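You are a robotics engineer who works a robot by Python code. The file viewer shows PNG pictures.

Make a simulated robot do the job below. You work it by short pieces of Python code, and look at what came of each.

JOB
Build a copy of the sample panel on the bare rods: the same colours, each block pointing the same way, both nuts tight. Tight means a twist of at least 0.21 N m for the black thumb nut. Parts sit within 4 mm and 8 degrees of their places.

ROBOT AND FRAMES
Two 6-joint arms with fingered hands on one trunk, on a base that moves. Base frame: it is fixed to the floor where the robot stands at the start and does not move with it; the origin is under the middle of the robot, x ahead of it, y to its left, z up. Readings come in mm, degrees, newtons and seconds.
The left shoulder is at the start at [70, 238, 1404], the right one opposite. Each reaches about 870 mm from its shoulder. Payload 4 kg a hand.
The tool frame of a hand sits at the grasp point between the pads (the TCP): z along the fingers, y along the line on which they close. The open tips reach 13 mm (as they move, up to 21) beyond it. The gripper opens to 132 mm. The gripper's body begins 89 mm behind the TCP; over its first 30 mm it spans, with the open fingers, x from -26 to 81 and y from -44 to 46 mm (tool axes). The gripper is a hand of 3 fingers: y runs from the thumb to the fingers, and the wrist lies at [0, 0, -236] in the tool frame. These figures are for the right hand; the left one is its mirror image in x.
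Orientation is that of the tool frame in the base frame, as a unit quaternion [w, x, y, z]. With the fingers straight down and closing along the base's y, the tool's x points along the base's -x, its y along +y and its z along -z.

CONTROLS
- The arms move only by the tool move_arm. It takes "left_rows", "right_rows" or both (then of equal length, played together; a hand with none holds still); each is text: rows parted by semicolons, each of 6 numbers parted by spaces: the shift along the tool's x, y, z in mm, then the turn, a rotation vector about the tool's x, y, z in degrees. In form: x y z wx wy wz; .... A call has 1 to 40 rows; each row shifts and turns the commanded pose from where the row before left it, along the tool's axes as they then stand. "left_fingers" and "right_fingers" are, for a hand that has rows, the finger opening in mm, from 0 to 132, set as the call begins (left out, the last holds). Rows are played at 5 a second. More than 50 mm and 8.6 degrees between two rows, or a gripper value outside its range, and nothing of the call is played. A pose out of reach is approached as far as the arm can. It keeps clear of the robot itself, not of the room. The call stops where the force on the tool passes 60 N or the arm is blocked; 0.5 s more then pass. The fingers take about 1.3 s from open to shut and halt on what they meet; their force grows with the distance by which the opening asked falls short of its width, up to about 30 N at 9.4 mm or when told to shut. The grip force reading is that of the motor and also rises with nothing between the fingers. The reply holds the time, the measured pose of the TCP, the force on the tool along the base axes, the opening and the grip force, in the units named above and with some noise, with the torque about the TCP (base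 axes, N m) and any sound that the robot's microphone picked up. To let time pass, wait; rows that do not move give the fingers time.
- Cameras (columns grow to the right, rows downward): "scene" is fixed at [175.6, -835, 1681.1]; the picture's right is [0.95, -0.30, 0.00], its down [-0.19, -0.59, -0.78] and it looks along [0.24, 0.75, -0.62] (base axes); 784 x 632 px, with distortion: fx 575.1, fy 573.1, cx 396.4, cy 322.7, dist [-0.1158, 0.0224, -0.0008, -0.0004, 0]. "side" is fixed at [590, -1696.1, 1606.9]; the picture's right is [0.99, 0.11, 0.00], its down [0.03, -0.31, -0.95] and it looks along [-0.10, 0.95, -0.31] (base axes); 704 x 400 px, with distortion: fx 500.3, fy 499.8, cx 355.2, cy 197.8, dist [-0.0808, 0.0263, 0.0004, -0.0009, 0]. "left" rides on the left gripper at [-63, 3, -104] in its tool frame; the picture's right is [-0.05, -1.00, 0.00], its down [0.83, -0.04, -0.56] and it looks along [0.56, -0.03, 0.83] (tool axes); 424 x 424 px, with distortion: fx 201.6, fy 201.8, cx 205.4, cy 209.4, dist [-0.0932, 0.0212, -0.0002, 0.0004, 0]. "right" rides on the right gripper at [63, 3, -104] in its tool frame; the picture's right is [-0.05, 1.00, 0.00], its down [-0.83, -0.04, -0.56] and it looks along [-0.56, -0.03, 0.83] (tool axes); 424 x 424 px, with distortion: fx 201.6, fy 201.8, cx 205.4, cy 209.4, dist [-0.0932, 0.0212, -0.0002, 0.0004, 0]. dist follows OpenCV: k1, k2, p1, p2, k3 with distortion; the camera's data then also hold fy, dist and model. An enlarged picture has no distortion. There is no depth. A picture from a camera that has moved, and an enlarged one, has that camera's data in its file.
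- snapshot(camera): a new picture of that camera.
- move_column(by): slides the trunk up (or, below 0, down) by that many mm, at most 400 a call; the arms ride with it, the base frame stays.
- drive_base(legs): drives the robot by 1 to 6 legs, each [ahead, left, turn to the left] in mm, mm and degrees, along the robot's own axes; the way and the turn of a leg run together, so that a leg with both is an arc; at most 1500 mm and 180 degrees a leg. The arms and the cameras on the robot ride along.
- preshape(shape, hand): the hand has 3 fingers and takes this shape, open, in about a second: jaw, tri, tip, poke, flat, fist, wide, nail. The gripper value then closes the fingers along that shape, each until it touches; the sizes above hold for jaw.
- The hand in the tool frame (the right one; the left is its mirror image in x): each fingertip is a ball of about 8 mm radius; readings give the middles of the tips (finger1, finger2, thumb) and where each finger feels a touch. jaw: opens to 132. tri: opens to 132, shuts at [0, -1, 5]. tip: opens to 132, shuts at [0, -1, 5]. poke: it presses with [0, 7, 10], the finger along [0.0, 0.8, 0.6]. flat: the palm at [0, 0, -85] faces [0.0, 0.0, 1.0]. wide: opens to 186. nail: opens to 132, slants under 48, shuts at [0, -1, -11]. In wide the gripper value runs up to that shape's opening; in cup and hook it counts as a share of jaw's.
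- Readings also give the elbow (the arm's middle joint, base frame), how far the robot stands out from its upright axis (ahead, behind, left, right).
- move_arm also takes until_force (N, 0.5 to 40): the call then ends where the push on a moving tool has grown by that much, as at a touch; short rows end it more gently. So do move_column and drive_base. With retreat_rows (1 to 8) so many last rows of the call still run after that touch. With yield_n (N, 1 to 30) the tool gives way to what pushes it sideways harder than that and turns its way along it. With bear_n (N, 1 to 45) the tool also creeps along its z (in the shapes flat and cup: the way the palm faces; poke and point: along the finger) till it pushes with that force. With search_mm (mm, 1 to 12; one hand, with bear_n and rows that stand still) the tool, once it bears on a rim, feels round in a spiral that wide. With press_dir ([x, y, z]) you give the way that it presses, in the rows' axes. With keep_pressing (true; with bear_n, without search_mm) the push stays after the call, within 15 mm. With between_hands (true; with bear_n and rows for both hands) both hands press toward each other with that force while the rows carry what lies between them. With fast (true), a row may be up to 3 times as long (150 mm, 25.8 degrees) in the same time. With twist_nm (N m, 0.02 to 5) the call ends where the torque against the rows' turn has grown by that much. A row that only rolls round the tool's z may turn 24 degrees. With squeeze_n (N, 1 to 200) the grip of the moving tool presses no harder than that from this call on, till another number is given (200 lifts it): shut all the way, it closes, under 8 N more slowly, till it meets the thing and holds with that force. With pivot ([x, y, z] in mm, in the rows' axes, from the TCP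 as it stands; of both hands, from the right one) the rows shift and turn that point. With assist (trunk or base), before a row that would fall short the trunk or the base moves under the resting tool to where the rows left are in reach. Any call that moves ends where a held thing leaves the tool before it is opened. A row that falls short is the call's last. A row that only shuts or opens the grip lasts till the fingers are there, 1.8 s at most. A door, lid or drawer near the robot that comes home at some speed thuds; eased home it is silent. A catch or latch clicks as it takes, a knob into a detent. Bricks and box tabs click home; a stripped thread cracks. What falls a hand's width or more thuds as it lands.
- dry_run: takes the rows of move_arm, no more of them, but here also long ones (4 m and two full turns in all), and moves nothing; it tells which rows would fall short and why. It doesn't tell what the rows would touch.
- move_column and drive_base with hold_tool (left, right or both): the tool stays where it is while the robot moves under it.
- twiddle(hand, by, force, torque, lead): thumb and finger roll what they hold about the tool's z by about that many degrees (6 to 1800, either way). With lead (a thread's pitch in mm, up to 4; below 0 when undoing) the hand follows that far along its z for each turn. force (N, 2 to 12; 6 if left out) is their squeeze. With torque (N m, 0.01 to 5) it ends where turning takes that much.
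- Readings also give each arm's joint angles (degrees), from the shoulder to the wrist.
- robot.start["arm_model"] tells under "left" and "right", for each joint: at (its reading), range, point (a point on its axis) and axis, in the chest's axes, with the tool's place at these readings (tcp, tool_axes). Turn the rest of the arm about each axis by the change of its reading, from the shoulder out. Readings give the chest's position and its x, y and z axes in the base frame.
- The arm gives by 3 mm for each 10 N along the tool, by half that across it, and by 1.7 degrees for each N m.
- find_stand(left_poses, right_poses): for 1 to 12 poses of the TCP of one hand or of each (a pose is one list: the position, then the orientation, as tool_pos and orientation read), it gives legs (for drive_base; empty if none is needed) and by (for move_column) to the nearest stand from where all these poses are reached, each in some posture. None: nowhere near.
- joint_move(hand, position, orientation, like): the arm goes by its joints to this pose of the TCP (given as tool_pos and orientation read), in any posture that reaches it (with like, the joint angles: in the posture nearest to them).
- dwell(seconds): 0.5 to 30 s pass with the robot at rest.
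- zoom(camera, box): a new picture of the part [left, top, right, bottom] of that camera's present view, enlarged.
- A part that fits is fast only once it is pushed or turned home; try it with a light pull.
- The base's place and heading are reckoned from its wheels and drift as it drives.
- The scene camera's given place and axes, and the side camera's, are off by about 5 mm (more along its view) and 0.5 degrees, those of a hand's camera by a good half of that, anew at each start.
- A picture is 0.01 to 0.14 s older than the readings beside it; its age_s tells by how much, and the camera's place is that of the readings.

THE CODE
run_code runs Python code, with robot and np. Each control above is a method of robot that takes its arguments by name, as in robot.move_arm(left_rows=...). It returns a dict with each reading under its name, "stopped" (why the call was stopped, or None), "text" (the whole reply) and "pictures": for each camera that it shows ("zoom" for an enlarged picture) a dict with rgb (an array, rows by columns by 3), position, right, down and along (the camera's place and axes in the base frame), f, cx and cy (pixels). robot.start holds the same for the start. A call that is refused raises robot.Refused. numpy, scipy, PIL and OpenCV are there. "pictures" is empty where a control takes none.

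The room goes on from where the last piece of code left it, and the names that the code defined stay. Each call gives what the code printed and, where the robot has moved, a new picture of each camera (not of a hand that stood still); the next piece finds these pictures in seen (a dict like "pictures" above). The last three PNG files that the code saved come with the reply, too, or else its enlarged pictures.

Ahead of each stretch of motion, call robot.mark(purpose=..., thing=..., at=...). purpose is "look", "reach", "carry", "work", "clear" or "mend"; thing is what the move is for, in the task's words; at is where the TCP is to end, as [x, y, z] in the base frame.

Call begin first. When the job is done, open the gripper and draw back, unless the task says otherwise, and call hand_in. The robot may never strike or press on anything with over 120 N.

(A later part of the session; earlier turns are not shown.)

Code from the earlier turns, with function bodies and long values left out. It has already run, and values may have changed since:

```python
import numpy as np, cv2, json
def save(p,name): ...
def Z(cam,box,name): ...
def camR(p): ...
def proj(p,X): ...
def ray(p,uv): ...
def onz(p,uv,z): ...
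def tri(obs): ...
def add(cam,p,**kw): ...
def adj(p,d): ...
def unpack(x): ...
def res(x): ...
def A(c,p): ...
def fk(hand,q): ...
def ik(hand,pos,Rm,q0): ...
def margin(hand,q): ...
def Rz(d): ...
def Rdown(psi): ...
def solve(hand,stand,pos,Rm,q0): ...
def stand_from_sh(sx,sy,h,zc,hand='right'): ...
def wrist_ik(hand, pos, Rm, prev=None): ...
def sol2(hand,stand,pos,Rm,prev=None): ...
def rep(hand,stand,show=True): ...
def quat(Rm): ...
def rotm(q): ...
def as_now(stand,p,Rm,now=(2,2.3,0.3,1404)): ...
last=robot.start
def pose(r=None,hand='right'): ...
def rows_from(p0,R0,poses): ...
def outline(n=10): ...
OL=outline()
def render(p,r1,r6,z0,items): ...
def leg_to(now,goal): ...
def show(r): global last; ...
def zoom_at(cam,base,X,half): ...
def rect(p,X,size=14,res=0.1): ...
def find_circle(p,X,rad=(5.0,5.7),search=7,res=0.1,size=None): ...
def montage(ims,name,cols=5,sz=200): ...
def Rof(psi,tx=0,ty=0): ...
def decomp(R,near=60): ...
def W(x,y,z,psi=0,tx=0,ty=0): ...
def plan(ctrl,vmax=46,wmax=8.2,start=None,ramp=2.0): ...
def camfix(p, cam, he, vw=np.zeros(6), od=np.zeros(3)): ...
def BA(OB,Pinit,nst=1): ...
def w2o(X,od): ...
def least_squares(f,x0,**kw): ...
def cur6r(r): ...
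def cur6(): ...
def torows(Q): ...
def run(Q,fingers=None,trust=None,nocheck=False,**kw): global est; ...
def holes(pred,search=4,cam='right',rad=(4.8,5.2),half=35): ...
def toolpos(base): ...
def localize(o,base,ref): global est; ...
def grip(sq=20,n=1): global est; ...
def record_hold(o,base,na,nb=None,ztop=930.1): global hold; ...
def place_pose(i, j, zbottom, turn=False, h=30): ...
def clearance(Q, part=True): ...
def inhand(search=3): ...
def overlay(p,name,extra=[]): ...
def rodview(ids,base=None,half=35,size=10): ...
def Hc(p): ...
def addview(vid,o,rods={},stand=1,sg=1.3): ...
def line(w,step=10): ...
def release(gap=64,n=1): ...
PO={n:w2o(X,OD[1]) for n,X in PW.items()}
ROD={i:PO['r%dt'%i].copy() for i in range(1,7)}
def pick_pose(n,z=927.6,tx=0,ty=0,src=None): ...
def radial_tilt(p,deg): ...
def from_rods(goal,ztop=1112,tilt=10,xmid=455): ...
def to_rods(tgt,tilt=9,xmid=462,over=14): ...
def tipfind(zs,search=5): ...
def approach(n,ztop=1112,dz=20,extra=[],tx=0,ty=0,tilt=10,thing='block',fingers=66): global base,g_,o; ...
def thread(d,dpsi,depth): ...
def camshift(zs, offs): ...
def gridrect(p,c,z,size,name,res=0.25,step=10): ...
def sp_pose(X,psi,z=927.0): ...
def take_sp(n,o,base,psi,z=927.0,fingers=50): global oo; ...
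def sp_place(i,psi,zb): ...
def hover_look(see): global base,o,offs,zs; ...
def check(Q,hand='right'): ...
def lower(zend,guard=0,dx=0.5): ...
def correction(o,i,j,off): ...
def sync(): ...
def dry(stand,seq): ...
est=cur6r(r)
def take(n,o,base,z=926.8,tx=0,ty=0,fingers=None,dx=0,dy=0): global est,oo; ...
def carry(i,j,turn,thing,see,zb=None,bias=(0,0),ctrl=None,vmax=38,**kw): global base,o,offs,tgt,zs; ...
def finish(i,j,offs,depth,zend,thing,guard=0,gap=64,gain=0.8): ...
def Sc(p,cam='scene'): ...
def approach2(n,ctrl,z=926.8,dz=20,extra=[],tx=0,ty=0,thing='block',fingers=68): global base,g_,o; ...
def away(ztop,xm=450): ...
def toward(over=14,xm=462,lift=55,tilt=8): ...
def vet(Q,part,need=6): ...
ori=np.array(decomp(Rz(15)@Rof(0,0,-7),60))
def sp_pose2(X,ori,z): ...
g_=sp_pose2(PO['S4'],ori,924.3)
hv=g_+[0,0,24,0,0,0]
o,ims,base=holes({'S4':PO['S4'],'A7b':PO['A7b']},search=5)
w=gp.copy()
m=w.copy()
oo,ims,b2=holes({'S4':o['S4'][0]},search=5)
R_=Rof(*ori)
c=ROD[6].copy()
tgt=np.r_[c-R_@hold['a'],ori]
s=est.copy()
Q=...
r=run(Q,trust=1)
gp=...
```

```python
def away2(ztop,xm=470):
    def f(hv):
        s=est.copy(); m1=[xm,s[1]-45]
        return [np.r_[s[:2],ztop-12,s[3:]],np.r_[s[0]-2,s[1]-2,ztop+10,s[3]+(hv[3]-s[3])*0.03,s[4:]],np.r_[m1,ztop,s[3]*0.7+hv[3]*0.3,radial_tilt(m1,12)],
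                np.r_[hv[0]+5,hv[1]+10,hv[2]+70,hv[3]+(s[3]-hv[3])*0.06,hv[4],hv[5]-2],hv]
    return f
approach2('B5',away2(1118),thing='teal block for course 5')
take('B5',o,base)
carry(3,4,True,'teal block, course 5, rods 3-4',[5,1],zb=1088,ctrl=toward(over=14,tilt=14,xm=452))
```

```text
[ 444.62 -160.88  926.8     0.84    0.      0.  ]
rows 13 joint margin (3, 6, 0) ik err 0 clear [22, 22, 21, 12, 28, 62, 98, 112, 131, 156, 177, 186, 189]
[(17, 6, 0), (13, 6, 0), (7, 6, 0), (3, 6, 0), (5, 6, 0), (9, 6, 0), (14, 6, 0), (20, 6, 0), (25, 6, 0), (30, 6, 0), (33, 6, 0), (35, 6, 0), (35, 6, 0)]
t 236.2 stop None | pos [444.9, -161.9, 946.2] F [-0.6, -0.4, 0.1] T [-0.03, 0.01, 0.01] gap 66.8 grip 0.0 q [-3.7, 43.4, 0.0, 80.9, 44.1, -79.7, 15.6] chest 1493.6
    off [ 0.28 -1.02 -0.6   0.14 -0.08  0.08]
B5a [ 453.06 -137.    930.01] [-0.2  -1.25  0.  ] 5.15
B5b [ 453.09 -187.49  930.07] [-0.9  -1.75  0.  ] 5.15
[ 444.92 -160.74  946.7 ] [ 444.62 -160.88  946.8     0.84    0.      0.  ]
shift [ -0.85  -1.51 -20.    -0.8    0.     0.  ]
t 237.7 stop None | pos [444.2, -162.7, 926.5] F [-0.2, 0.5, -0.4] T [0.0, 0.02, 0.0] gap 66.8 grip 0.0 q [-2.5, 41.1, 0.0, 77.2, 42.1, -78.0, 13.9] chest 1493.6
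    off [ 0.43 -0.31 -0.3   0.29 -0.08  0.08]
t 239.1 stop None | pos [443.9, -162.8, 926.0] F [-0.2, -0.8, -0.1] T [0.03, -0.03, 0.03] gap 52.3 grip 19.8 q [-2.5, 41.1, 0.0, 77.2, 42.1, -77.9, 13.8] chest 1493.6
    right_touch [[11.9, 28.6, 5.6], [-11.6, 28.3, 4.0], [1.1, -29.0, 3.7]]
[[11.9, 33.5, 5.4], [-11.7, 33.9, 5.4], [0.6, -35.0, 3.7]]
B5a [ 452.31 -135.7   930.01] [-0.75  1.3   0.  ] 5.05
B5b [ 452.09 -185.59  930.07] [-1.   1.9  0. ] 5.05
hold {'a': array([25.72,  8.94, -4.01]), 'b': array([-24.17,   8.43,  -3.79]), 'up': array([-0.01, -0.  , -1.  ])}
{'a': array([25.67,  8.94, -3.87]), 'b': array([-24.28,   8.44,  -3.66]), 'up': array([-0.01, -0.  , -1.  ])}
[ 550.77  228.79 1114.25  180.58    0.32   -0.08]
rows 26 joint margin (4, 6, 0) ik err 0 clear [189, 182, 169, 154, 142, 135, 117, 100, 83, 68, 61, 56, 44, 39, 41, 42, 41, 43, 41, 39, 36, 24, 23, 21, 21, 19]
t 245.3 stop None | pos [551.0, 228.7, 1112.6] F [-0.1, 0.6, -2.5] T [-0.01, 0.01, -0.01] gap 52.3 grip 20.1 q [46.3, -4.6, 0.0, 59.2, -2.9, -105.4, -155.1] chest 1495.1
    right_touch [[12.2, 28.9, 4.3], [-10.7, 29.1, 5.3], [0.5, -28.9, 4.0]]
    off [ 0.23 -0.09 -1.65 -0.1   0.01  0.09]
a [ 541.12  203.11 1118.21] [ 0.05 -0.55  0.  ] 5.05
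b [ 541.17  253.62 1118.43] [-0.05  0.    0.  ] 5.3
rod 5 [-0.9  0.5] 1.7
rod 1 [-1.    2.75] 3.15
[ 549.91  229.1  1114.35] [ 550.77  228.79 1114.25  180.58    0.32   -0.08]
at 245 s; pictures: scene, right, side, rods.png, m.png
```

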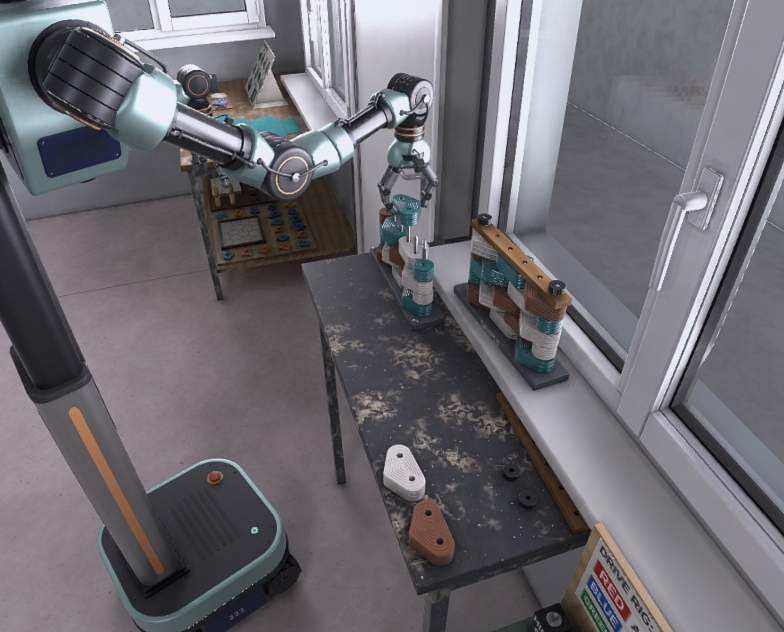

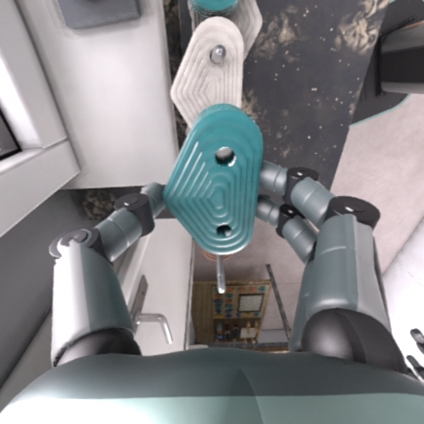

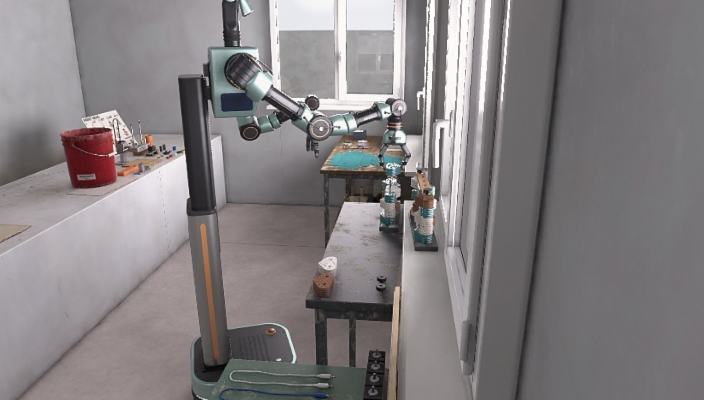

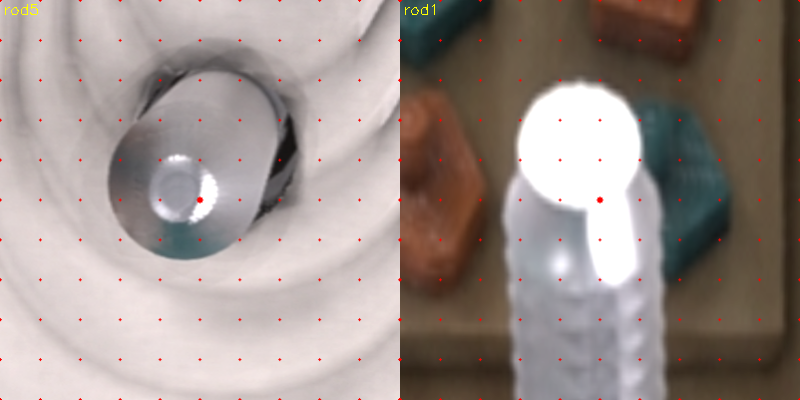

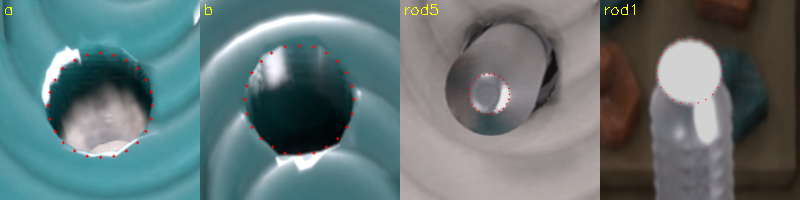

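```python
finish(3,4,{5:(-0.9,0.5),1:(-1.0,2.75)},22,1065.8,'teal block, course 5',gain=0.6)
est[2]-=1
def away3(ztop,xm=455):
    def f(hv):
        s=est.copy(); m1=[xm,s[1]-35]; m2=[425,-60]
        return [np.r_[s[:2],ztop-10,s[3:]],np.r_[s[:2],ztop+10,s[3]+(hv[3]-s[3])*0.03,s[4:]],np.r_[m1,ztop,s[3]*0.75+hv[3]*0.25,radial_tilt(m1,11)],
                np.r_[m2,1010,s[3]*0.3+hv[3]*0.7,0,-4],np.r_[hv[0]+8,hv[1]+20,hv[2]+22,hv[3]+(s[3]-hv[3])*0.03,hv[4:]],hv]
    return f
approach2('A6',away3(1108),z=925.5,dz=24,ty=-3,thing='white block for course 5',extra=['A7a'])
```

```text
frame offset [-0.88  0.71  1.  ]
correction [0.   0.77] 0.05
t 246.8 stop None | pos [550.0, 229.2, 1092.3] F [0.5, 0.8, -1.2] T [0.0, -0.02, -0.02] gap 52.3 grip 20.1 q [45.6, -4.5, 0.0, 56.6, -2.9, -102.0, -155.0] chest 1495.1
    right_touch [[12.2, 29.1, 5.1], [-11.5, 28.6, 4.4], [0.1, -29.2, 4.3]]
    off [-0.77 -0.05  0.05 -0.15  0.01  0.09]
t 247.9 stop None | pos [552.0, 229.3, 1065.8] F [-0.8, 0.0, -1.4] T [-0.05, 0.03, 0.0] gap 52.4 grip 19.8 q [45.5, -4.3, 0.0, 52.0, -2.7, -97.4, -154.9] chest 1495.1
    right_touch [[12.0, 28.8, 5.5], [-11.0, 28.3, 5.5], [-0.4, -28.4, 4.2]]
    off [ 1.23  0.05  0.   -0.15  0.01  0.09]
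t 249.0 stop None | pos [550.5, 229.1, 1065.8] F [-0.2, -0.2, 0.1] T [0.03, 0.01, -0.02] gap 63.2 grip 0.0 q [45.6, -4.3, 0.0, 52.0, -2.7, -97.4, -154.8] chest 1495.1
[]
[ 361.62 -293.03  925.49    4.41    0.     -3.  ]
rows 25 joint margin (5, 6, 0) ik err 0 clear [16, 22, 30, 19, 17, 26, 27, 37, 44, 61, 80, 80, 82, 88, 100, 121, 148, 177, 207, 238, 262, 290, 316, 335, 344]
[(17, 6, 0), (12, 6, 0), (9, 6, 0), (7, 6, 0), (6, 6, 0), (5, 6, 0), (5, 6, 0), (5, 6, 0), (5, 6, 0), (5, 6, 0), (6, 6, 0), (8, 6, 0), (10, 6, 0), (13, 6, 0), (17, 6, 0), (21, 6, 0), (27, 6, 0), (33, 6, 0), (40, 6, 0), (41, 1, 0), (34, 1, 0), (28, 1, 0), (23, 1, 0), (23, 1, 0), (24, 1, 0)]
t 255.1 stop None | pos [363.1, -291.4, 950.7] F [0.3, 0.1, -0.1] T [0.01, 0.02, 0.05] gap 66.5 grip 0.0 q [-43.8, 74.9, 0.0, 86.2, 77.1, -42.5, 14.2] chest 1494.0
    off [ 1.48  1.63  1.21  0.13 -0.05  0.08]
A6a [ 369.   -267.86  930.05] [ 0.05 -0.15  0.  ] 5.1
A6b [ 372.8  -317.66  930.05] [ 0.05 -0.7   0.  ] 4.95
A7a [ 375.67 -384.92  930.05] [ 0.9  -1.15  0.  ] 4.7
[ 363.   -290.74  950.74] [ 361.62 -293.03  949.49    4.41    0.     -3.  ]
at 255 s; pictures: scene, right, side, m.png
```

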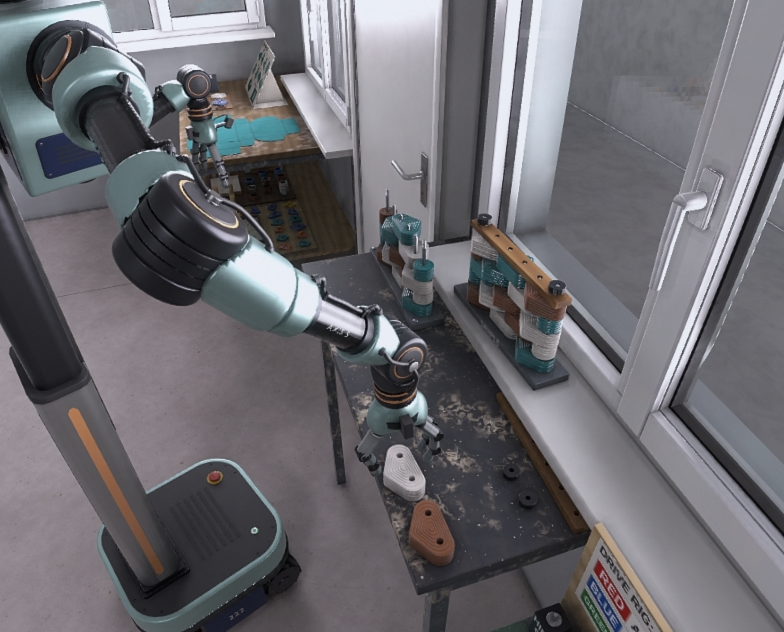

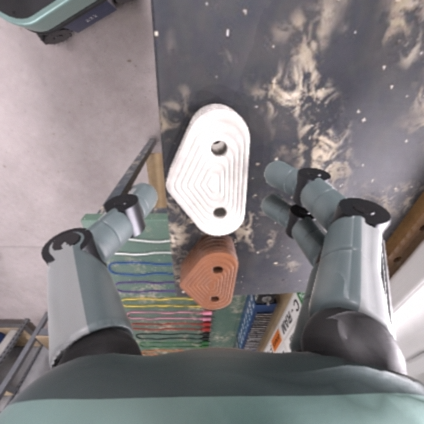

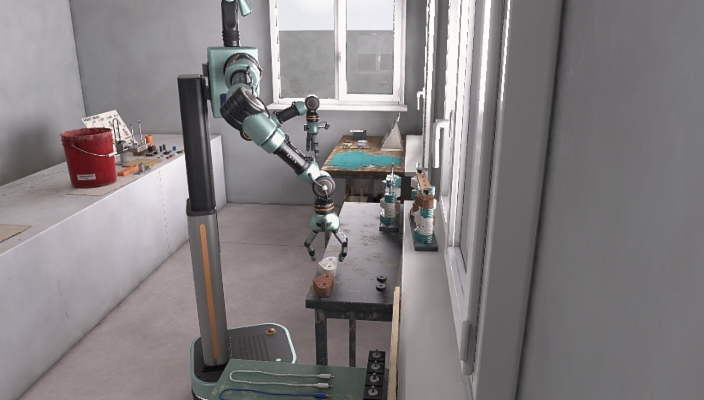

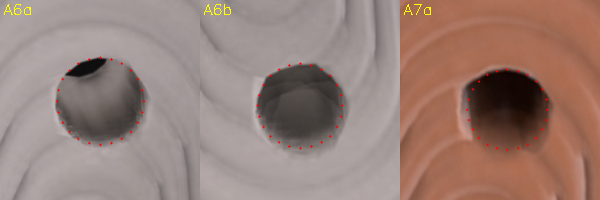

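```python
STACKTOP=1068.5
def bodypts(part):
    pts=[]
    for sy in(1,-1):
        for x in ((12,-12) if sy>0 else (0,)):
            for y,z in [(36,5),(49,-15),(55,-45),(45,-65)]: pts.append((x,sy*y,z,10))
    for x in(-35,-20,0,20,45,70):
        for y in(-35,0,35): pts.append((x,y,-99,11))
    if part:
        c=(hold['a']+hold['b'])/2; rnd=np.linalg.norm(hold['a']-hold['b'])<1
        for ox,oy in (OL if not rnd else 22*np.c_[np.cos(np.arange(12)*.524),np.sin(np.arange(12)*.524)]):
            for dz in(0,30): pts.append(tuple(c+[oy,ox,0]-hold['up']*dz)+(0,))
    return np.array(pts)
def boxdist(X,lo,hi): return np.linalg.norm(np.maximum(0,np.maximum(np.array(lo)-X,X-np.array(hi))),axis=1)
def stackclear(Q,part):
    pts=bodypts(part); out=[]
    for w in Q:
        X=w[:3]+pts[:,:3]@Rof(*w[3:]).T
        out.append(round(min((boxdist(X,[503,80,900],[581,376,STACKTOP])-pts[:,3]).min(),(boxdist(X,[615,-230,950],[720,120,1150])-pts[:,3]).min())))
    return out
take('A6',o,base,z=924.5,ty=-3)
def ctrl(t):
    s=est.copy(); m1=[415,-40]; m2=[440,t[1]-90]; m3=[t[0]-45,t[1]-10]
    return [np.r_[s[0]+6,s[1]+15,s[2]+42,s[3:]],np.r_[m1,1015,2,0,-5],np.r_[m2,t[2],0,radial_tilt(m2,10)],np.r_[m3,t[2]+14,0,radial_tilt(m3,6)],t+[0,0,12,0,0,0],t]
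t_=place_pose(1,2,1102.7); Q=plan(ctrl(t_),vmax=38,ramp=3); sc_=stackclear(Q,True); print(sc_); assert min(sc_)>8
carry(1,2,False,'white block, course 5, rods 1-2',[4,5,6],ctrl=ctrl,bias=(-0.5,-1))
```

```text
shift [ -1.33  -2.7  -25.    -0.05   0.     0.  ]
t 256.6 stop None | pos [360.2, -296.3, 924.9] F [0.3, -0.5, 0.8] T [0.04, 0.02, 0.0] gap 66.5 grip 0.0 q [-35.4, 65.1, 0.0, 81.1, 70.4, -48.4, 8.5] chest 1494.0
    off [-0.1  -0.57  0.41  0.26 -0.04  0.08]
t 257.7 stop None | pos [359.7, -296.0, 924.6] F [0.0, -0.7, -0.1] T [0.0, 0.01, 0.0] gap 53.2 grip 20.2 q [-35.6, 65.1, 0.0, 81.3, 70.3, -48.3, 8.7] chest 1494.0
    right_touch [[12.0, 30.4, 3.4], [-11.0, 29.4, 5.4], [1.3, -27.7, 4.1]]
[[12.4, 34.8, 5.1], [-12.0, 34.8, 4.0], [0.1, -34.4, 4.2]]
A6a [ 368.8  -267.96  930.05] [-0.2 -0.1  0. ] 5.05
A6b [ 372.45 -317.36  930.05] [-0.35  0.3   0.  ] 4.75
hold {'a': array([26.67, 10.21, -4.7 ]), 'b': array([-22.87,   9.92,  -4.37]), 'up': array([-0.01,  0.05, -1.  ])}
{'a': array([26.46, 10.25, -4.14]), 'b': array([-23.35,   9.96,  -3.8 ]), 'up': array([-0.01,  0.05, -1.  ])}
[197, 191, 183, 175, 168, 162, 142, 115, 96, 74, 43, 25, 27, 28, 31, 32, 35, 40, 43, 44, 40, 32]
[ 531.67  325.35 1128.26    0.33   -0.4    -2.83]
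rows 22 joint margin (2, 6, 0) ik err 0 clear [343, 329, 306, 273, 239, 206, 175, 146, 122, 105, 83, 62, 54, 52, 56, 56, 56, 49, 32, 17, 18, 18]
Traceback (most recent call last):
  File "code76", line 26, in <module>
    carry(1,2,False,'white block, course 5, rods 1-2',[4,5,6],ctrl=ctrl,bias=(-0.5,-1))
    ~~~~~^^^^^^^^^^^^^^^^^^^^^^^^^^^^^^^^^^^^^^^^^^^^^^^^^^^^^^^^^^^^^^^^^^^^^^^^^^^^^^
  File "code67", line 18, in carry
    r=run(Q,trust=1)
  File "code25", line 12, in run
    assert d.startswith('every row'), d
           ~~~~~~~~~~~~^^^^^^^^^^^^^
AssertionError: right hand would fall short: row 16, 17, 18, 19 (row 16: the arm would meet the robot's body; short by 10.0 mm and 0.0 degrees; another posture of the arm reaches the last pose; with assist the robot looks for a place from which the rows are in reach)
right fingertips at the last pose, as now bent (base frame): [[567.0, 338.0, 1126.0], [567.0, 314.0, 1126.0], [498.0, 325.0, 1124.0]]
at 258 s; pictures: scene, right, side, 665_zoom.png, 666_zoom.png
```

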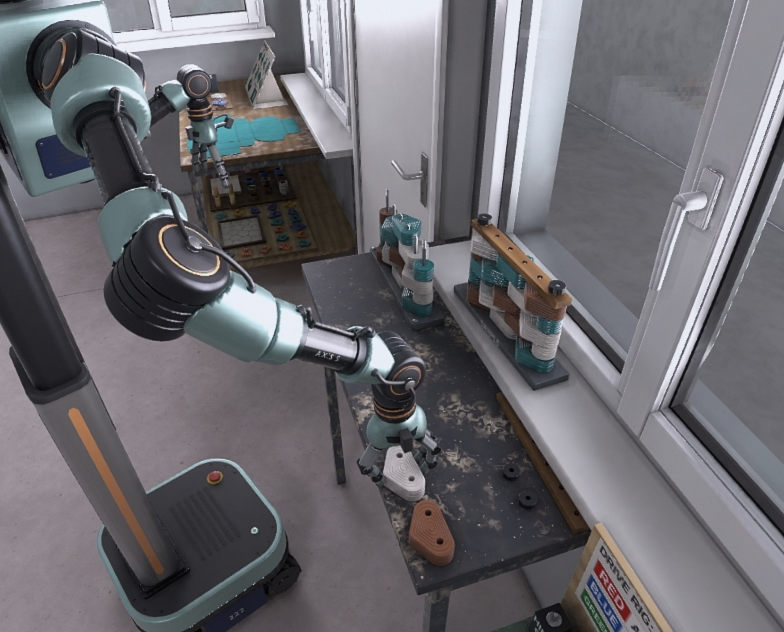

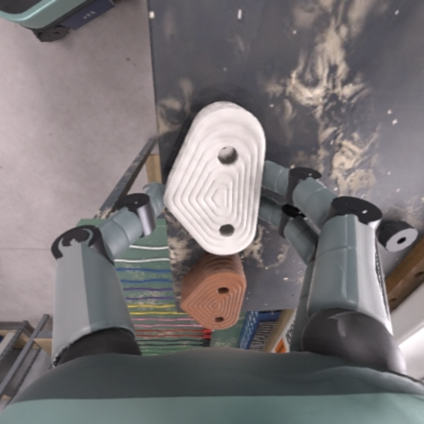

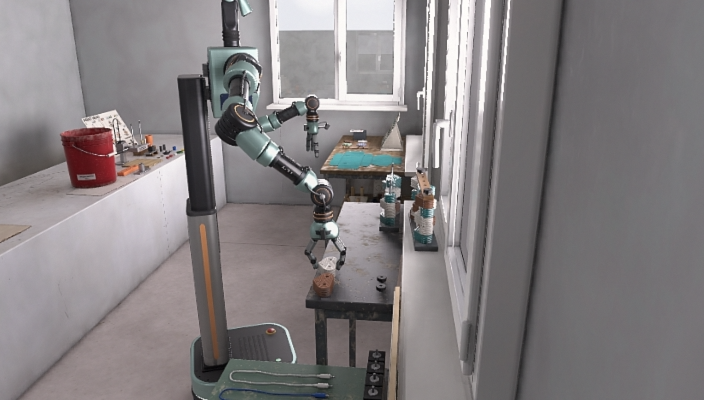

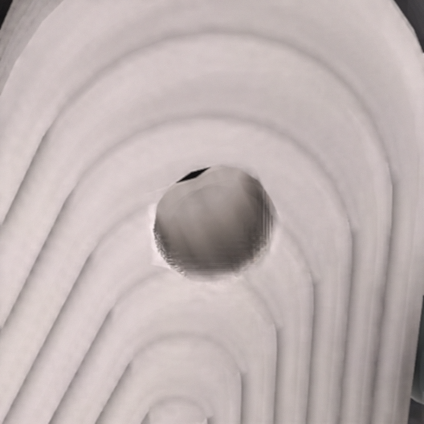

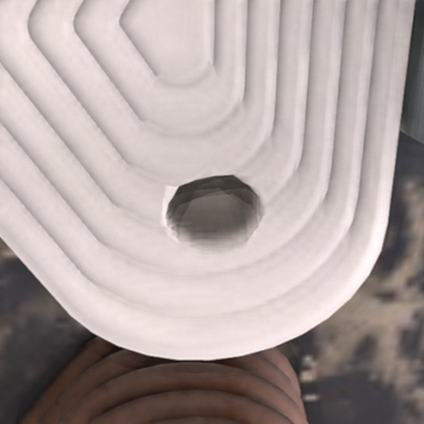

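```python
def ctrl(t):
    s=est.copy()
    return [np.r_[s[0]+6,s[1]+15,s[2]+42,s[3:]],W(420,-60,1015,2,0,-5),W(462,140,t[2]-2,0,7,-12),W(t[0]-8,t[1]-45,t[2]+12,0,4,-6),t+[0,0,12,0,0,0],t]
t_=place_pose(1,2,1102.7); Q=plan(ctrl(t_),vmax=38,ramp=3); sc_=stackclear(Q,True); print(sc_); assert min(sc_)>8
carry(1,2,False,'white block, course 5, rods 1-2',[4,5,6],ctrl=ctrl,bias=(-0.5,-1))
```

```text
[197, 191, 183, 173, 165, 157, 147, 121, 101, 76, 48, 24, 17, 14, 22, 29, 34, 38, 41, 43, 39, 32]
[ 531.67  325.35 1128.26    0.33   -0.4    -2.83]
rows 22 joint margin (4, 6, 0) ik err 0 clear [343, 330, 308, 275, 242, 210, 178, 149, 124, 106, 86, 58, 37, 33, 35, 31, 32, 28, 30, 15, 18, 18]
t 263.2 stop None | pos [531.2, 326.2, 1130.0] F [0.2, -0.1, -3.1] T [0.02, 0.02, 0.0] gap 52.8 grip 20.1 q [52.8, -15.1, 0.0, 48.3, -11.1, -99.6, 32.3] chest 1494.2
    right_touch [[12.0, 29.8, 4.2], [-10.3, 29.4, 5.5], [0.4, -28.0, 4.5]]
    off [-0.47  0.85  1.74 -0.01 -0.   -0.01]
a [ 540.67  353.19 1133.96] [-0.1   0.15  0.  ] 5.0
b [ 540.59  303.17 1134.05] [-0.2  -0.05  0.  ] 4.9
rod 4 [-1.02  0.32] 1.8
rod 5 [-1.    0.62] 1.85
rod 6 [0.33 5.03] 2.6
[ 530.88  326.67 1129.43] [ 531.67  325.35 1128.26    0.33   -0.4    -2.83]
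at 263 s; pictures: scene, right, side, rods.png, m.png
```

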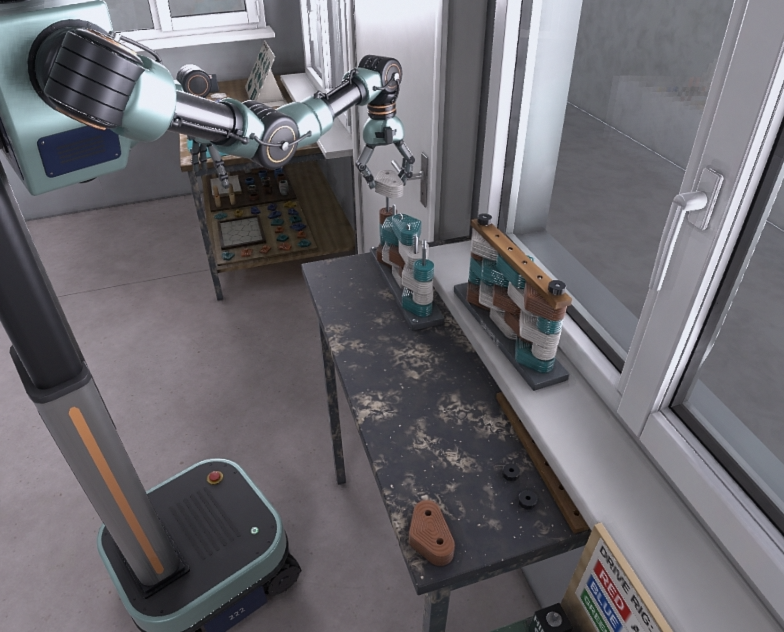

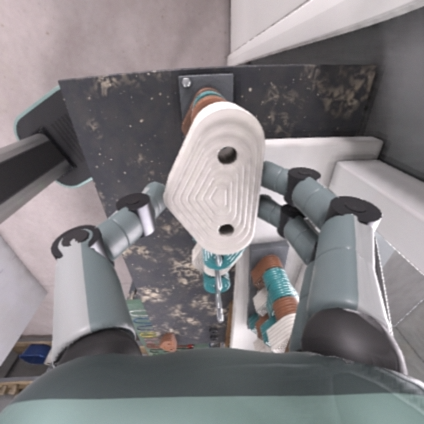

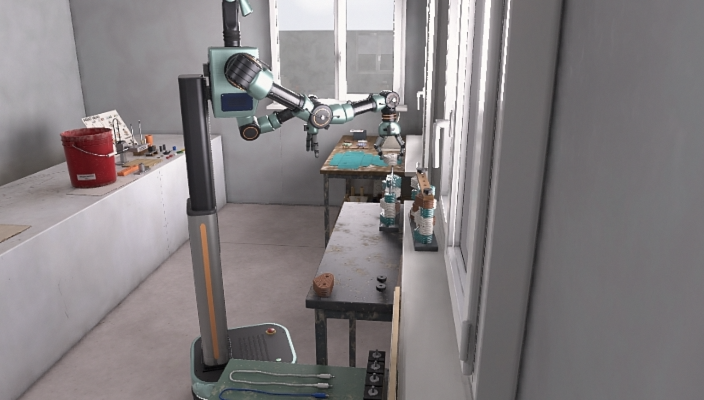

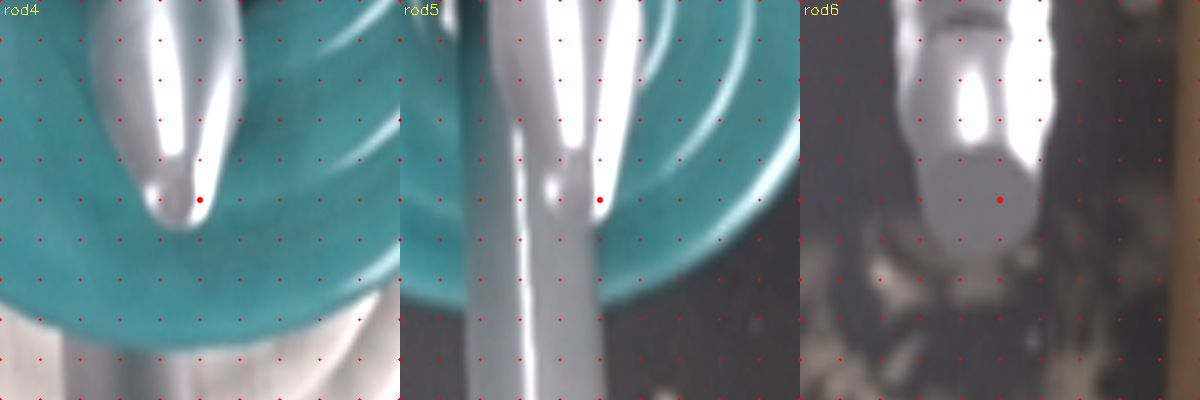

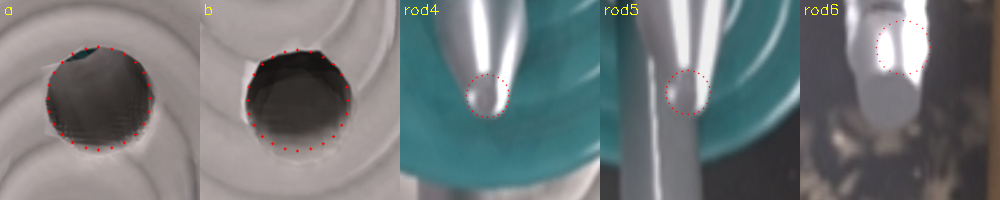

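```python
finish(1,2,{4:(-1.05,0.3),5:(-1.05,0.5),6:(-1.0,-0.3)},37,1064,'white block, course 5',gain=0.6)
stn=(last['chest position'][0],last['chest position'][1],22.4,1494)
for tx,ty in[(0,-4),(0,-7),(3,-6),(-3,-7)]:
    gp=pick_pose('A7',924,tx,ty)
    print(tx,ty,[(n,sol2('right',stn,p,Rof(psi,tx,ty))[1].round(0)) for n,p,psi in [('pick',gp[:3],gp[3]),('hi',gp[:3]+[0,0,24],gp[3]),('hover',[533,128,1127],0)]])
```

```text
frame offset [-1.05  0.44  0.12]
correction [0.38 0.24] 0.08
t 265.5 stop None | pos [531.1, 327.1, 1092.9] F [0.2, -1.2, -1.8] T [-0.02, 0.04, 0.03] gap 52.8 grip 20.0 q [52.5, -14.6, 0.0, 42.3, -10.7, -93.3, 33.2] chest 1494.2
    right_touch [[11.7, 29.8, 4.4], [-11.7, 30.2, 5.4], [0.3, -27.6, 3.5]]
    off [-0.79  1.6   1.64 -0.09  0.16  0.15]
t 266.4 stop None | pos [532.1, 327.1, 1064.1] F [0.2, 0.1, -2.5] T [0.0, 0.0, 0.03] gap 52.8 grip 19.7 q [53.3, -14.0, 0.0, 35.7, -10.2, -87.6, 33.9] chest 1494.2
    right_touch [[12.3, 30.5, 3.0], [-10.7, 29.1, 5.0], [0.9, -27.8, 3.7]]
    off [ 0.21  1.6   0.1  -0.09  0.08  0.07]
t 267.7 stop None | pos [533.7, 326.5, 1064.7] F [-0.2, 0.5, -0.4] T [0.0, 0.0, 0.0] gap 62.8 grip 0.1 q [53.3, -14.1, 0.0, 35.9, -10.2, -87.7, 33.9] chest 1494.2
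[]
0 -4 [('pick', array([-27.,  63.,   0.,  55.,  86., -49., -18.])), ('hi', array([-35.,  70.,   0.,  61.,  93., -46., -14.])), ('hover', array([  34.,    5.,    0.,   83.,    3., -113.,   21.]))]
0 -7 [('pick', array([-31.,  64.,   0.,  58.,  90., -44., -18.])), ('hi', array([-41.,  72.,   0.,  64.,  99., -39., -15.])), ('hover', array([  32.,    5.,    0.,   86.,    2., -112.,   21.]))]
3 -6 [('pick', array([-27.,  63.,   0.,  53.,  93., -48., -24.])), ('hi', array([-37.,  70.,   0.,  59., 101., -44., -21.])), ('hover', array([  32.,    7.,    0.,   86.,    7., -111.,   22.]))]
-3 -7 [('pick', array([-33.,  65.,   0.,  61.,  84., -42., -11.])), ('hi', array([-43.,  73.,   0.,  67.,  93., -37.,  -8.])), ('hover', array([  32.,    3.,    0.,   85.,   -3., -112.,   20.]))]
at 268 s; pictures: scene, right, side
```

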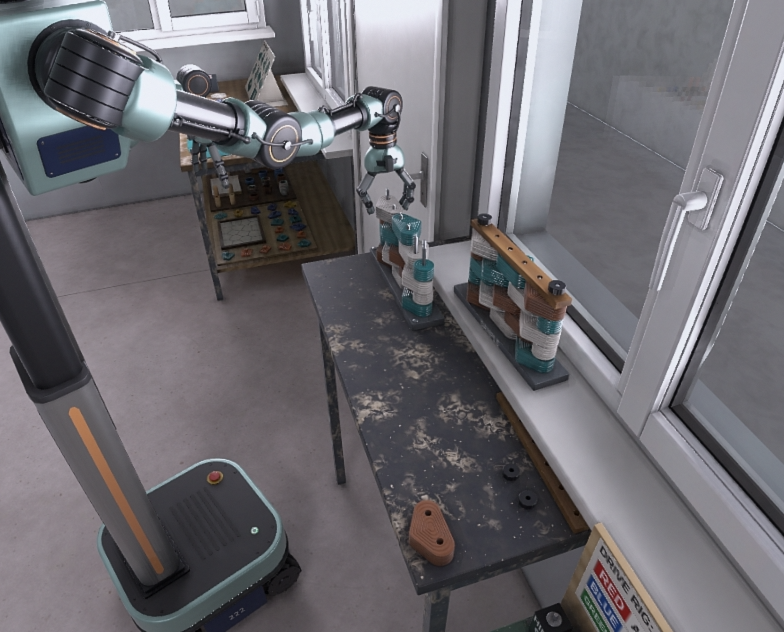

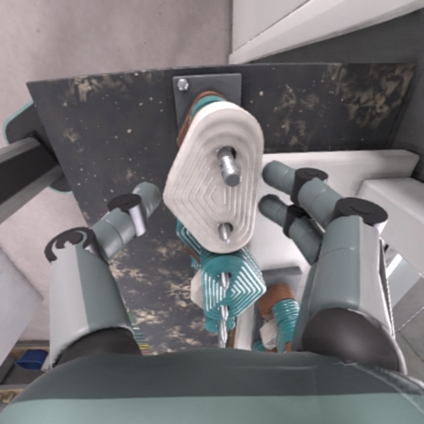

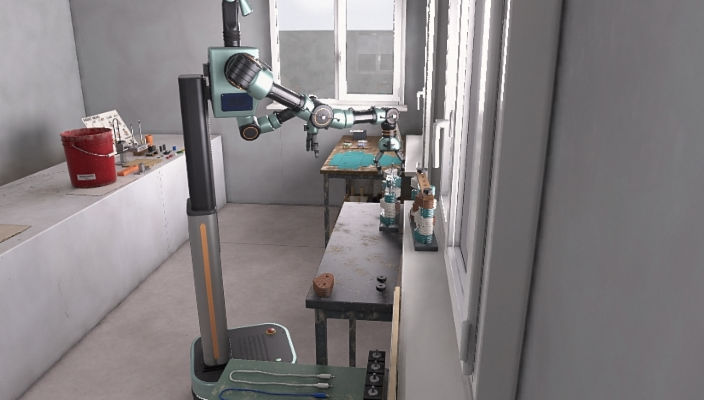

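```python
def ctrl(hv):
    s=est.copy()
    return [np.r_[s[:2],1100,s[3:]],W(533,290,1112,0,1,-4),W(533,130,1110,0,2,-7),W(525,10,1100,0,2,-8),W(440,-220,1000,0,2,-6),np.r_[hv[0]+8,hv[1]+18,hv[2]+18,hv[3:]],hv]
t_=pick_pose('A7',924,3,-6)+[0,0,24,0,0,0]; Q=plan(ctrl(t_),vmax=44,ramp=2.5); sc_=stackclear(Q,False); print(sc_); assert min(sc_[2:])>8
approach2('A7',ctrl,z=924,dz=24,tx=3,ty=-6,thing='brown block for course 5')
take('A7',o,base,z=923.5,tx=3,ty=-6)
def ctrl(t):
    s=est.copy()
    return [np.r_[s[0]+8,s[1]+15,s[2]+40,s[3:]],W(450,-200,1010,0,2,-6),W(495,-10,t[2]+2,0,2,-13),W(t[0]-3,t[1]-25,t[2]+11,0,3,-8),t+[0,0,8,0,0,0],t]
t_=place_pose(5,6,1102.5); Q=plan(ctrl(t_),vmax=38,ramp=3); sc_=stackclear(Q,True); print(sc_,check(Q),clearance(Q,True))
```

```text
[-6, 13, 22, 24, 24, 22, 21, 19, 35, 44, 55, 67, 80, 93, 107, 121, 139, 165, 195, 218, 234, 242]
[ 365.21 -409.    923.97   -0.14    3.     -6.  ]
rows 22 joint margin (6, 6, 0) ik err 0 clear [14, 16, 25, 26, 27, 26, 13, 16, 48, 86, 100, 125, 156, 192, 229, 269, 309, 350, 390, 425, 447, 457]
[(9, 2, 0), (9, 2, 0), (12, 2, 0), (11, 6, 0), (8, 6, 0), (7, 6, 0), (6, 6, 0), (7, 6, 0), (9, 6, 0), (12, 6, 0), (18, 6, 0), (24, 6, 0), (32, 6, 0), (42, 6, 0), (45, 1, 0), (36, 1, 0), (26, 1, 0), (17, 1, 0), (17, 1, 0), (21, 1, 0), (25, 1, 0), (28, 1, 0)]
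t 273.1 stop None | pos [366.6, -409.8, 947.1] F [0.1, 0.2, -0.3] T [0.0, -0.01, 0.0] gap 67.1 grip 0.0 q [-38.7, 70.6, 0.0, 60.0, 103.6, -43.0, -21.3] chest 1494.6
    off [ 1.39 -0.8  -0.87 -0.1   0.07 -0.17]
A7a [ 375.22 -384.07  930.05] [ 0.45 -0.3   0.  ] 5.15
A7b [ 375.2  -434.02  930.07] [ 0.55 -0.25  0.  ] 5.0
[ 365.7  -409.36  948.09] [ 365.21 -409.    947.97   -0.14    3.     -6.  ]
shift [  0.     0.08 -24.5    0.11   0.     0.  ]
t 274.6 stop None | pos [365.8, -407.0, 923.7] F [0.9, -0.6, 0.0] T [-0.02, 0.0, -0.03] gap 67.1 grip 0.0 q [-29.4, 63.9, 0.0, 54.6, 94.6, -46.9, -23.0] chest 1494.6
    off [ 0.59  1.92  0.23 -0.14  0.23 -0.  ]
t 275.7 stop None | pos [366.1, -407.2, 923.8] F [-0.5, 0.4, 0.0] T [-0.02, 0.03, -0.01] gap 53.2 grip 19.8 q [-29.4, 63.9, 0.0, 54.7, 94.5, -46.9, -22.9] chest 1494.5
    right_touch [[12.0, 29.1, 4.0], [-11.7, 28.8, 4.1], [-1.3, -28.8, 4.9]]
[[11.9, 33.0, 4.8], [-12.0, 34.0, 4.9], [-0.3, -35.5, 3.9]]
A7a [ 375.37 -385.47  930.05] [ 0.15 -1.4   0.  ] 5.05
A7b [ 375.45 -435.32  930.07] [ 0.25 -1.3   0.  ] 4.8
hold {'a': array([23.28,  9.37, -3.29]), 'b': array([-26.5 ,   9.72,  -5.89]), 'up': array([ 0.05,  0.1 , -0.99])}
{'a': array([23.2 ,  9.39, -3.11]), 'b': array([-26.67,   9.73,  -5.71]), 'up': array([ 0.05,  0.1 , -0.99])}
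[238, 228, 212, 189, 164, 142, 127, 116, 106, 97, 89, 81, 74, 60, 40, 37, 38, 30, 26, 25] [(35, 1, 0), (30, 1, 0), (25, 1, 0), (19, 1, 0), (16, 1, 0), (13, 1, 0), (11, 1, 0), (10, 1, 0), (10, 1, 0), (10, 1, 0), (11, 1, 0), (11, 1, 0), (11, 2, 0), (3, 2, 0), (-5, 2, 0), (-12, 2, 0), (-19, 2, 0), (-23, 2, 0), (-26, 2, 0), (-26, 2, 0)] [453, 440, 417, 383, 349, 314, 280, 247, 216, 187, 162, 142, 115, 82, 49, 19, 19, 30, 22, 18]
at 276 s; pictures: scene, right, side, m.png
```

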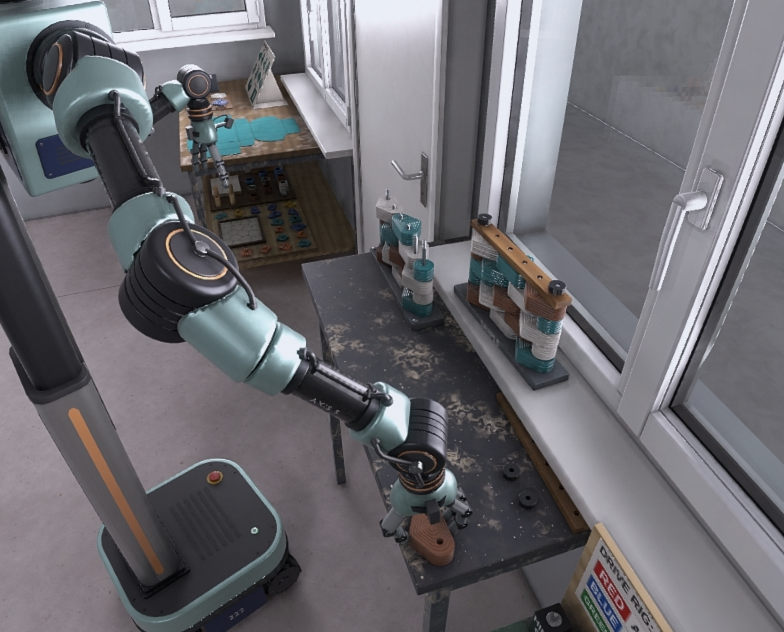

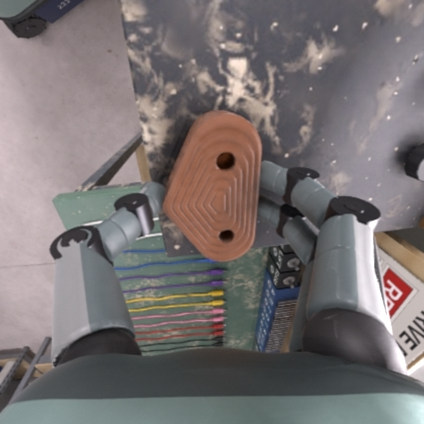

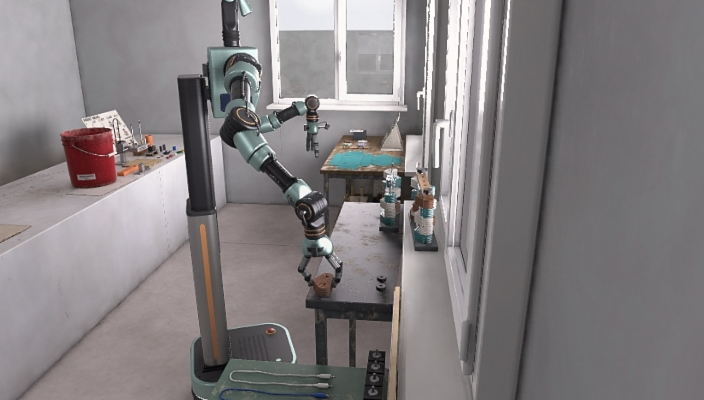

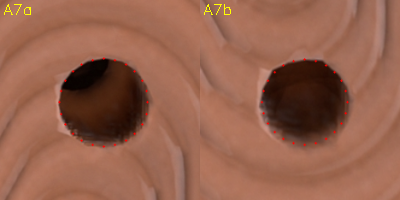

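```python
def ctrl(t):
    s=est.copy()
    return [np.r_[s[0]+8,s[1]+8,s[2]+28,s[3:]],W(475,-290,965,0,2,-4),W(492,-110,1040,0,1,-6),W(505,10,t[2]+10,0,2,-12),W(t[0]-3,t[1]-22,t[2]+10,0,3,-8),t+[0,0,8,0,0,0],t]
t_=place_pose(5,6,1102.5); Q=plan(ctrl(t_),vmax=38,ramp=3); sc_=stackclear(Q,True); print(sc_,check(Q),clearance(Q,True)); assert min(sc_)>8
carry(5,6,False,'brown block, course 5, rods 5-6',[4],ctrl=ctrl,bias=(0,-0.5))
```

```text
[237, 222, 198, 168, 137, 107, 87, 77, 71, 67, 64, 62, 59, 57, 41, 39, 37, 30, 26, 25] [(36, 1, 0), (34, 1, 0), (36, 1, 0), (41, 1, 0), (46, 1, 0), (51, 1, 0), (47, 6, 0), (43, 6, 0), (38, 6, 0), (33, 6, 0), (28, 6, 0), (23, 6, 0), (18, 6, 0), (13, 6, 0), (8, 6, 0), (4, 6, 0), (3, 6, 0), (2, 6, 0), (3, 6, 0), (4, 6, 0)] [453, 438, 414, 380, 345, 310, 275, 240, 206, 175, 148, 127, 113, 82, 50, 21, 20, 30, 22, 18]
[ 533.06  129.57 1127.44   -0.24    2.98   -5.94]
rows 20 joint margin (2, 6, 0) ik err 0 clear [453, 438, 414, 380, 345, 310, 275, 240, 206, 175, 148, 127, 113, 83, 50, 21, 21, 31, 22, 18]
t 280.7 stop None | pos [533.6, 129.0, 1126.9] F [0.8, 0.1, -1.4] T [0.01, 0.03, 0.03] gap 52.2 grip 20.1 q [31.3, 7.1, 0.0, 87.5, 7.4, -111.8, 23.0] chest 1494.4
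    right_touch [[10.9, 29.7, 4.8], [-11.5, 29.2, 5.3], [-1.4, -29.3, 4.6]]
    off [ 0.54 -0.57 -0.54 -0.17  0.   -0.15]
a [ 542.67  152.18 1134.37] [-0.45  0.3   0.  ] 5.05
b [ 543.13  101.79 1134.6 ] [ 0.15 -0.15  0.  ] 5.05
rod 4 [0.65 0.25] 1.75
[ 533.89  129.39 1128.9 ] [ 533.06  129.57 1127.44   -0.24    2.98   -5.94]
at 281 s; pictures: scene, right, side, rods.png, m.png
```

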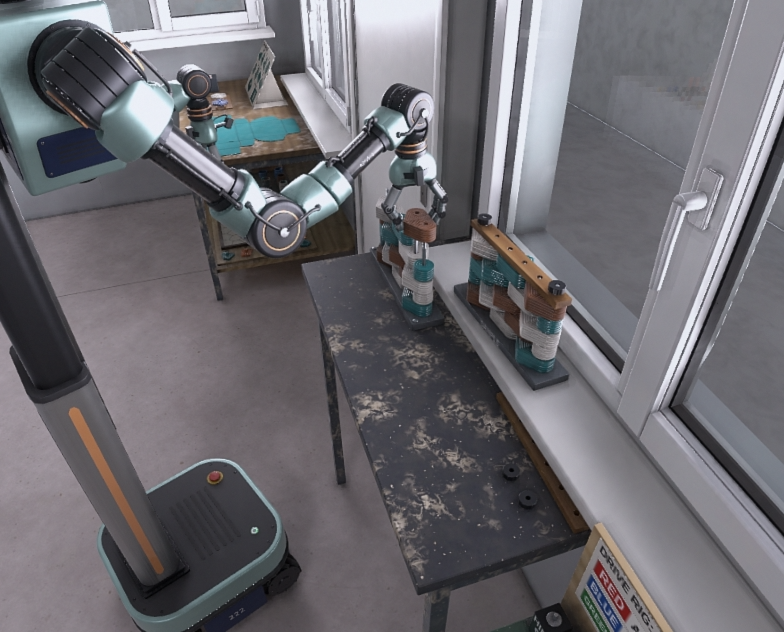

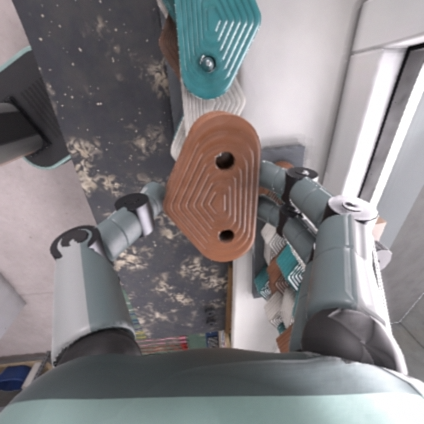

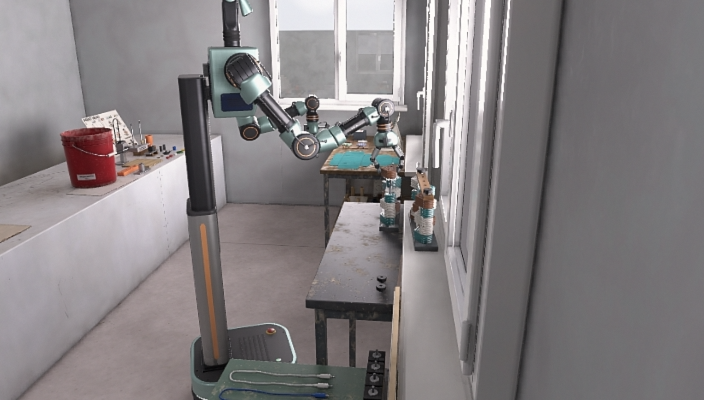

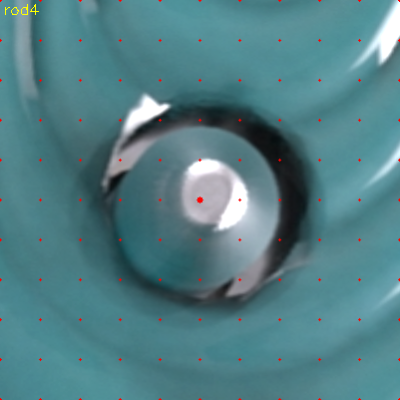

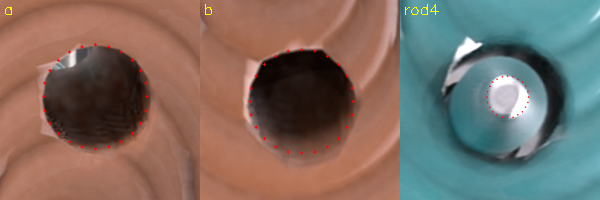

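```python
finish(5,6,{4:(0.65,0.25)},37,1063.2,'brown block, course 5',gain=0.8)
zb1=Sc(Z('scene',[480,380,600,545],'z1.png'))
zb2=Sc(Z('side',[370,240,420,300],'z2.png'),'side')
zb3=Sc(Z('scene',[485,382,535,440],'z3.png'))
```

```text
frame offset [0.65 0.25 0.  ]
correction [-0.04  1.  ] -0.53
t 282.7 stop None | pos [533.3, 128.8, 1089.5] F [-0.7, -0.3, -1.6] T [-0.01, 0.02, -0.02] gap 52.2 grip 19.9 q [29.0, 6.7, 0.0, 83.9, 6.8, -106.2, 23.1] chest 1494.4
    right_touch [[10.9, 28.8, 4.8], [-11.9, 29.4, 5.5], [-1.3, -29.2, 4.1]]
    off [ 0.28 -1.56 -0.94 -0.04 -0.02  0.01]
t 283.8 stop None | pos [532.8, 130.2, 1062.9] F [-0.2, 0.6, -2.1] T [0.01, -0.02, -0.01] gap 51.9 grip 19.7 q [27.9, 6.4, 0.0, 80.6, 6.4, -101.8, 22.7] chest 1494.4
    right_touch [[10.7, 27.4, 5.2], [-12.2, 28.9, 5.4], [-0.8, -29.6, 3.6]]
    off [-0.22 -0.16 -0.3  -0.04 -0.02 -0.16]
t 284.9 stop None | pos [533.8, 130.1, 1062.5] F [0.6, -0.6, -1.2] T [0.02, -0.03, 0.0] gap 63.5 grip 0.1 q [27.9, 6.3, 0.0, 80.8, 6.4, -101.9, 22.7] chest 1494.4
[]
at 285 s; pictures: scene, right, side, z1.png, z2.png, z3.png
```

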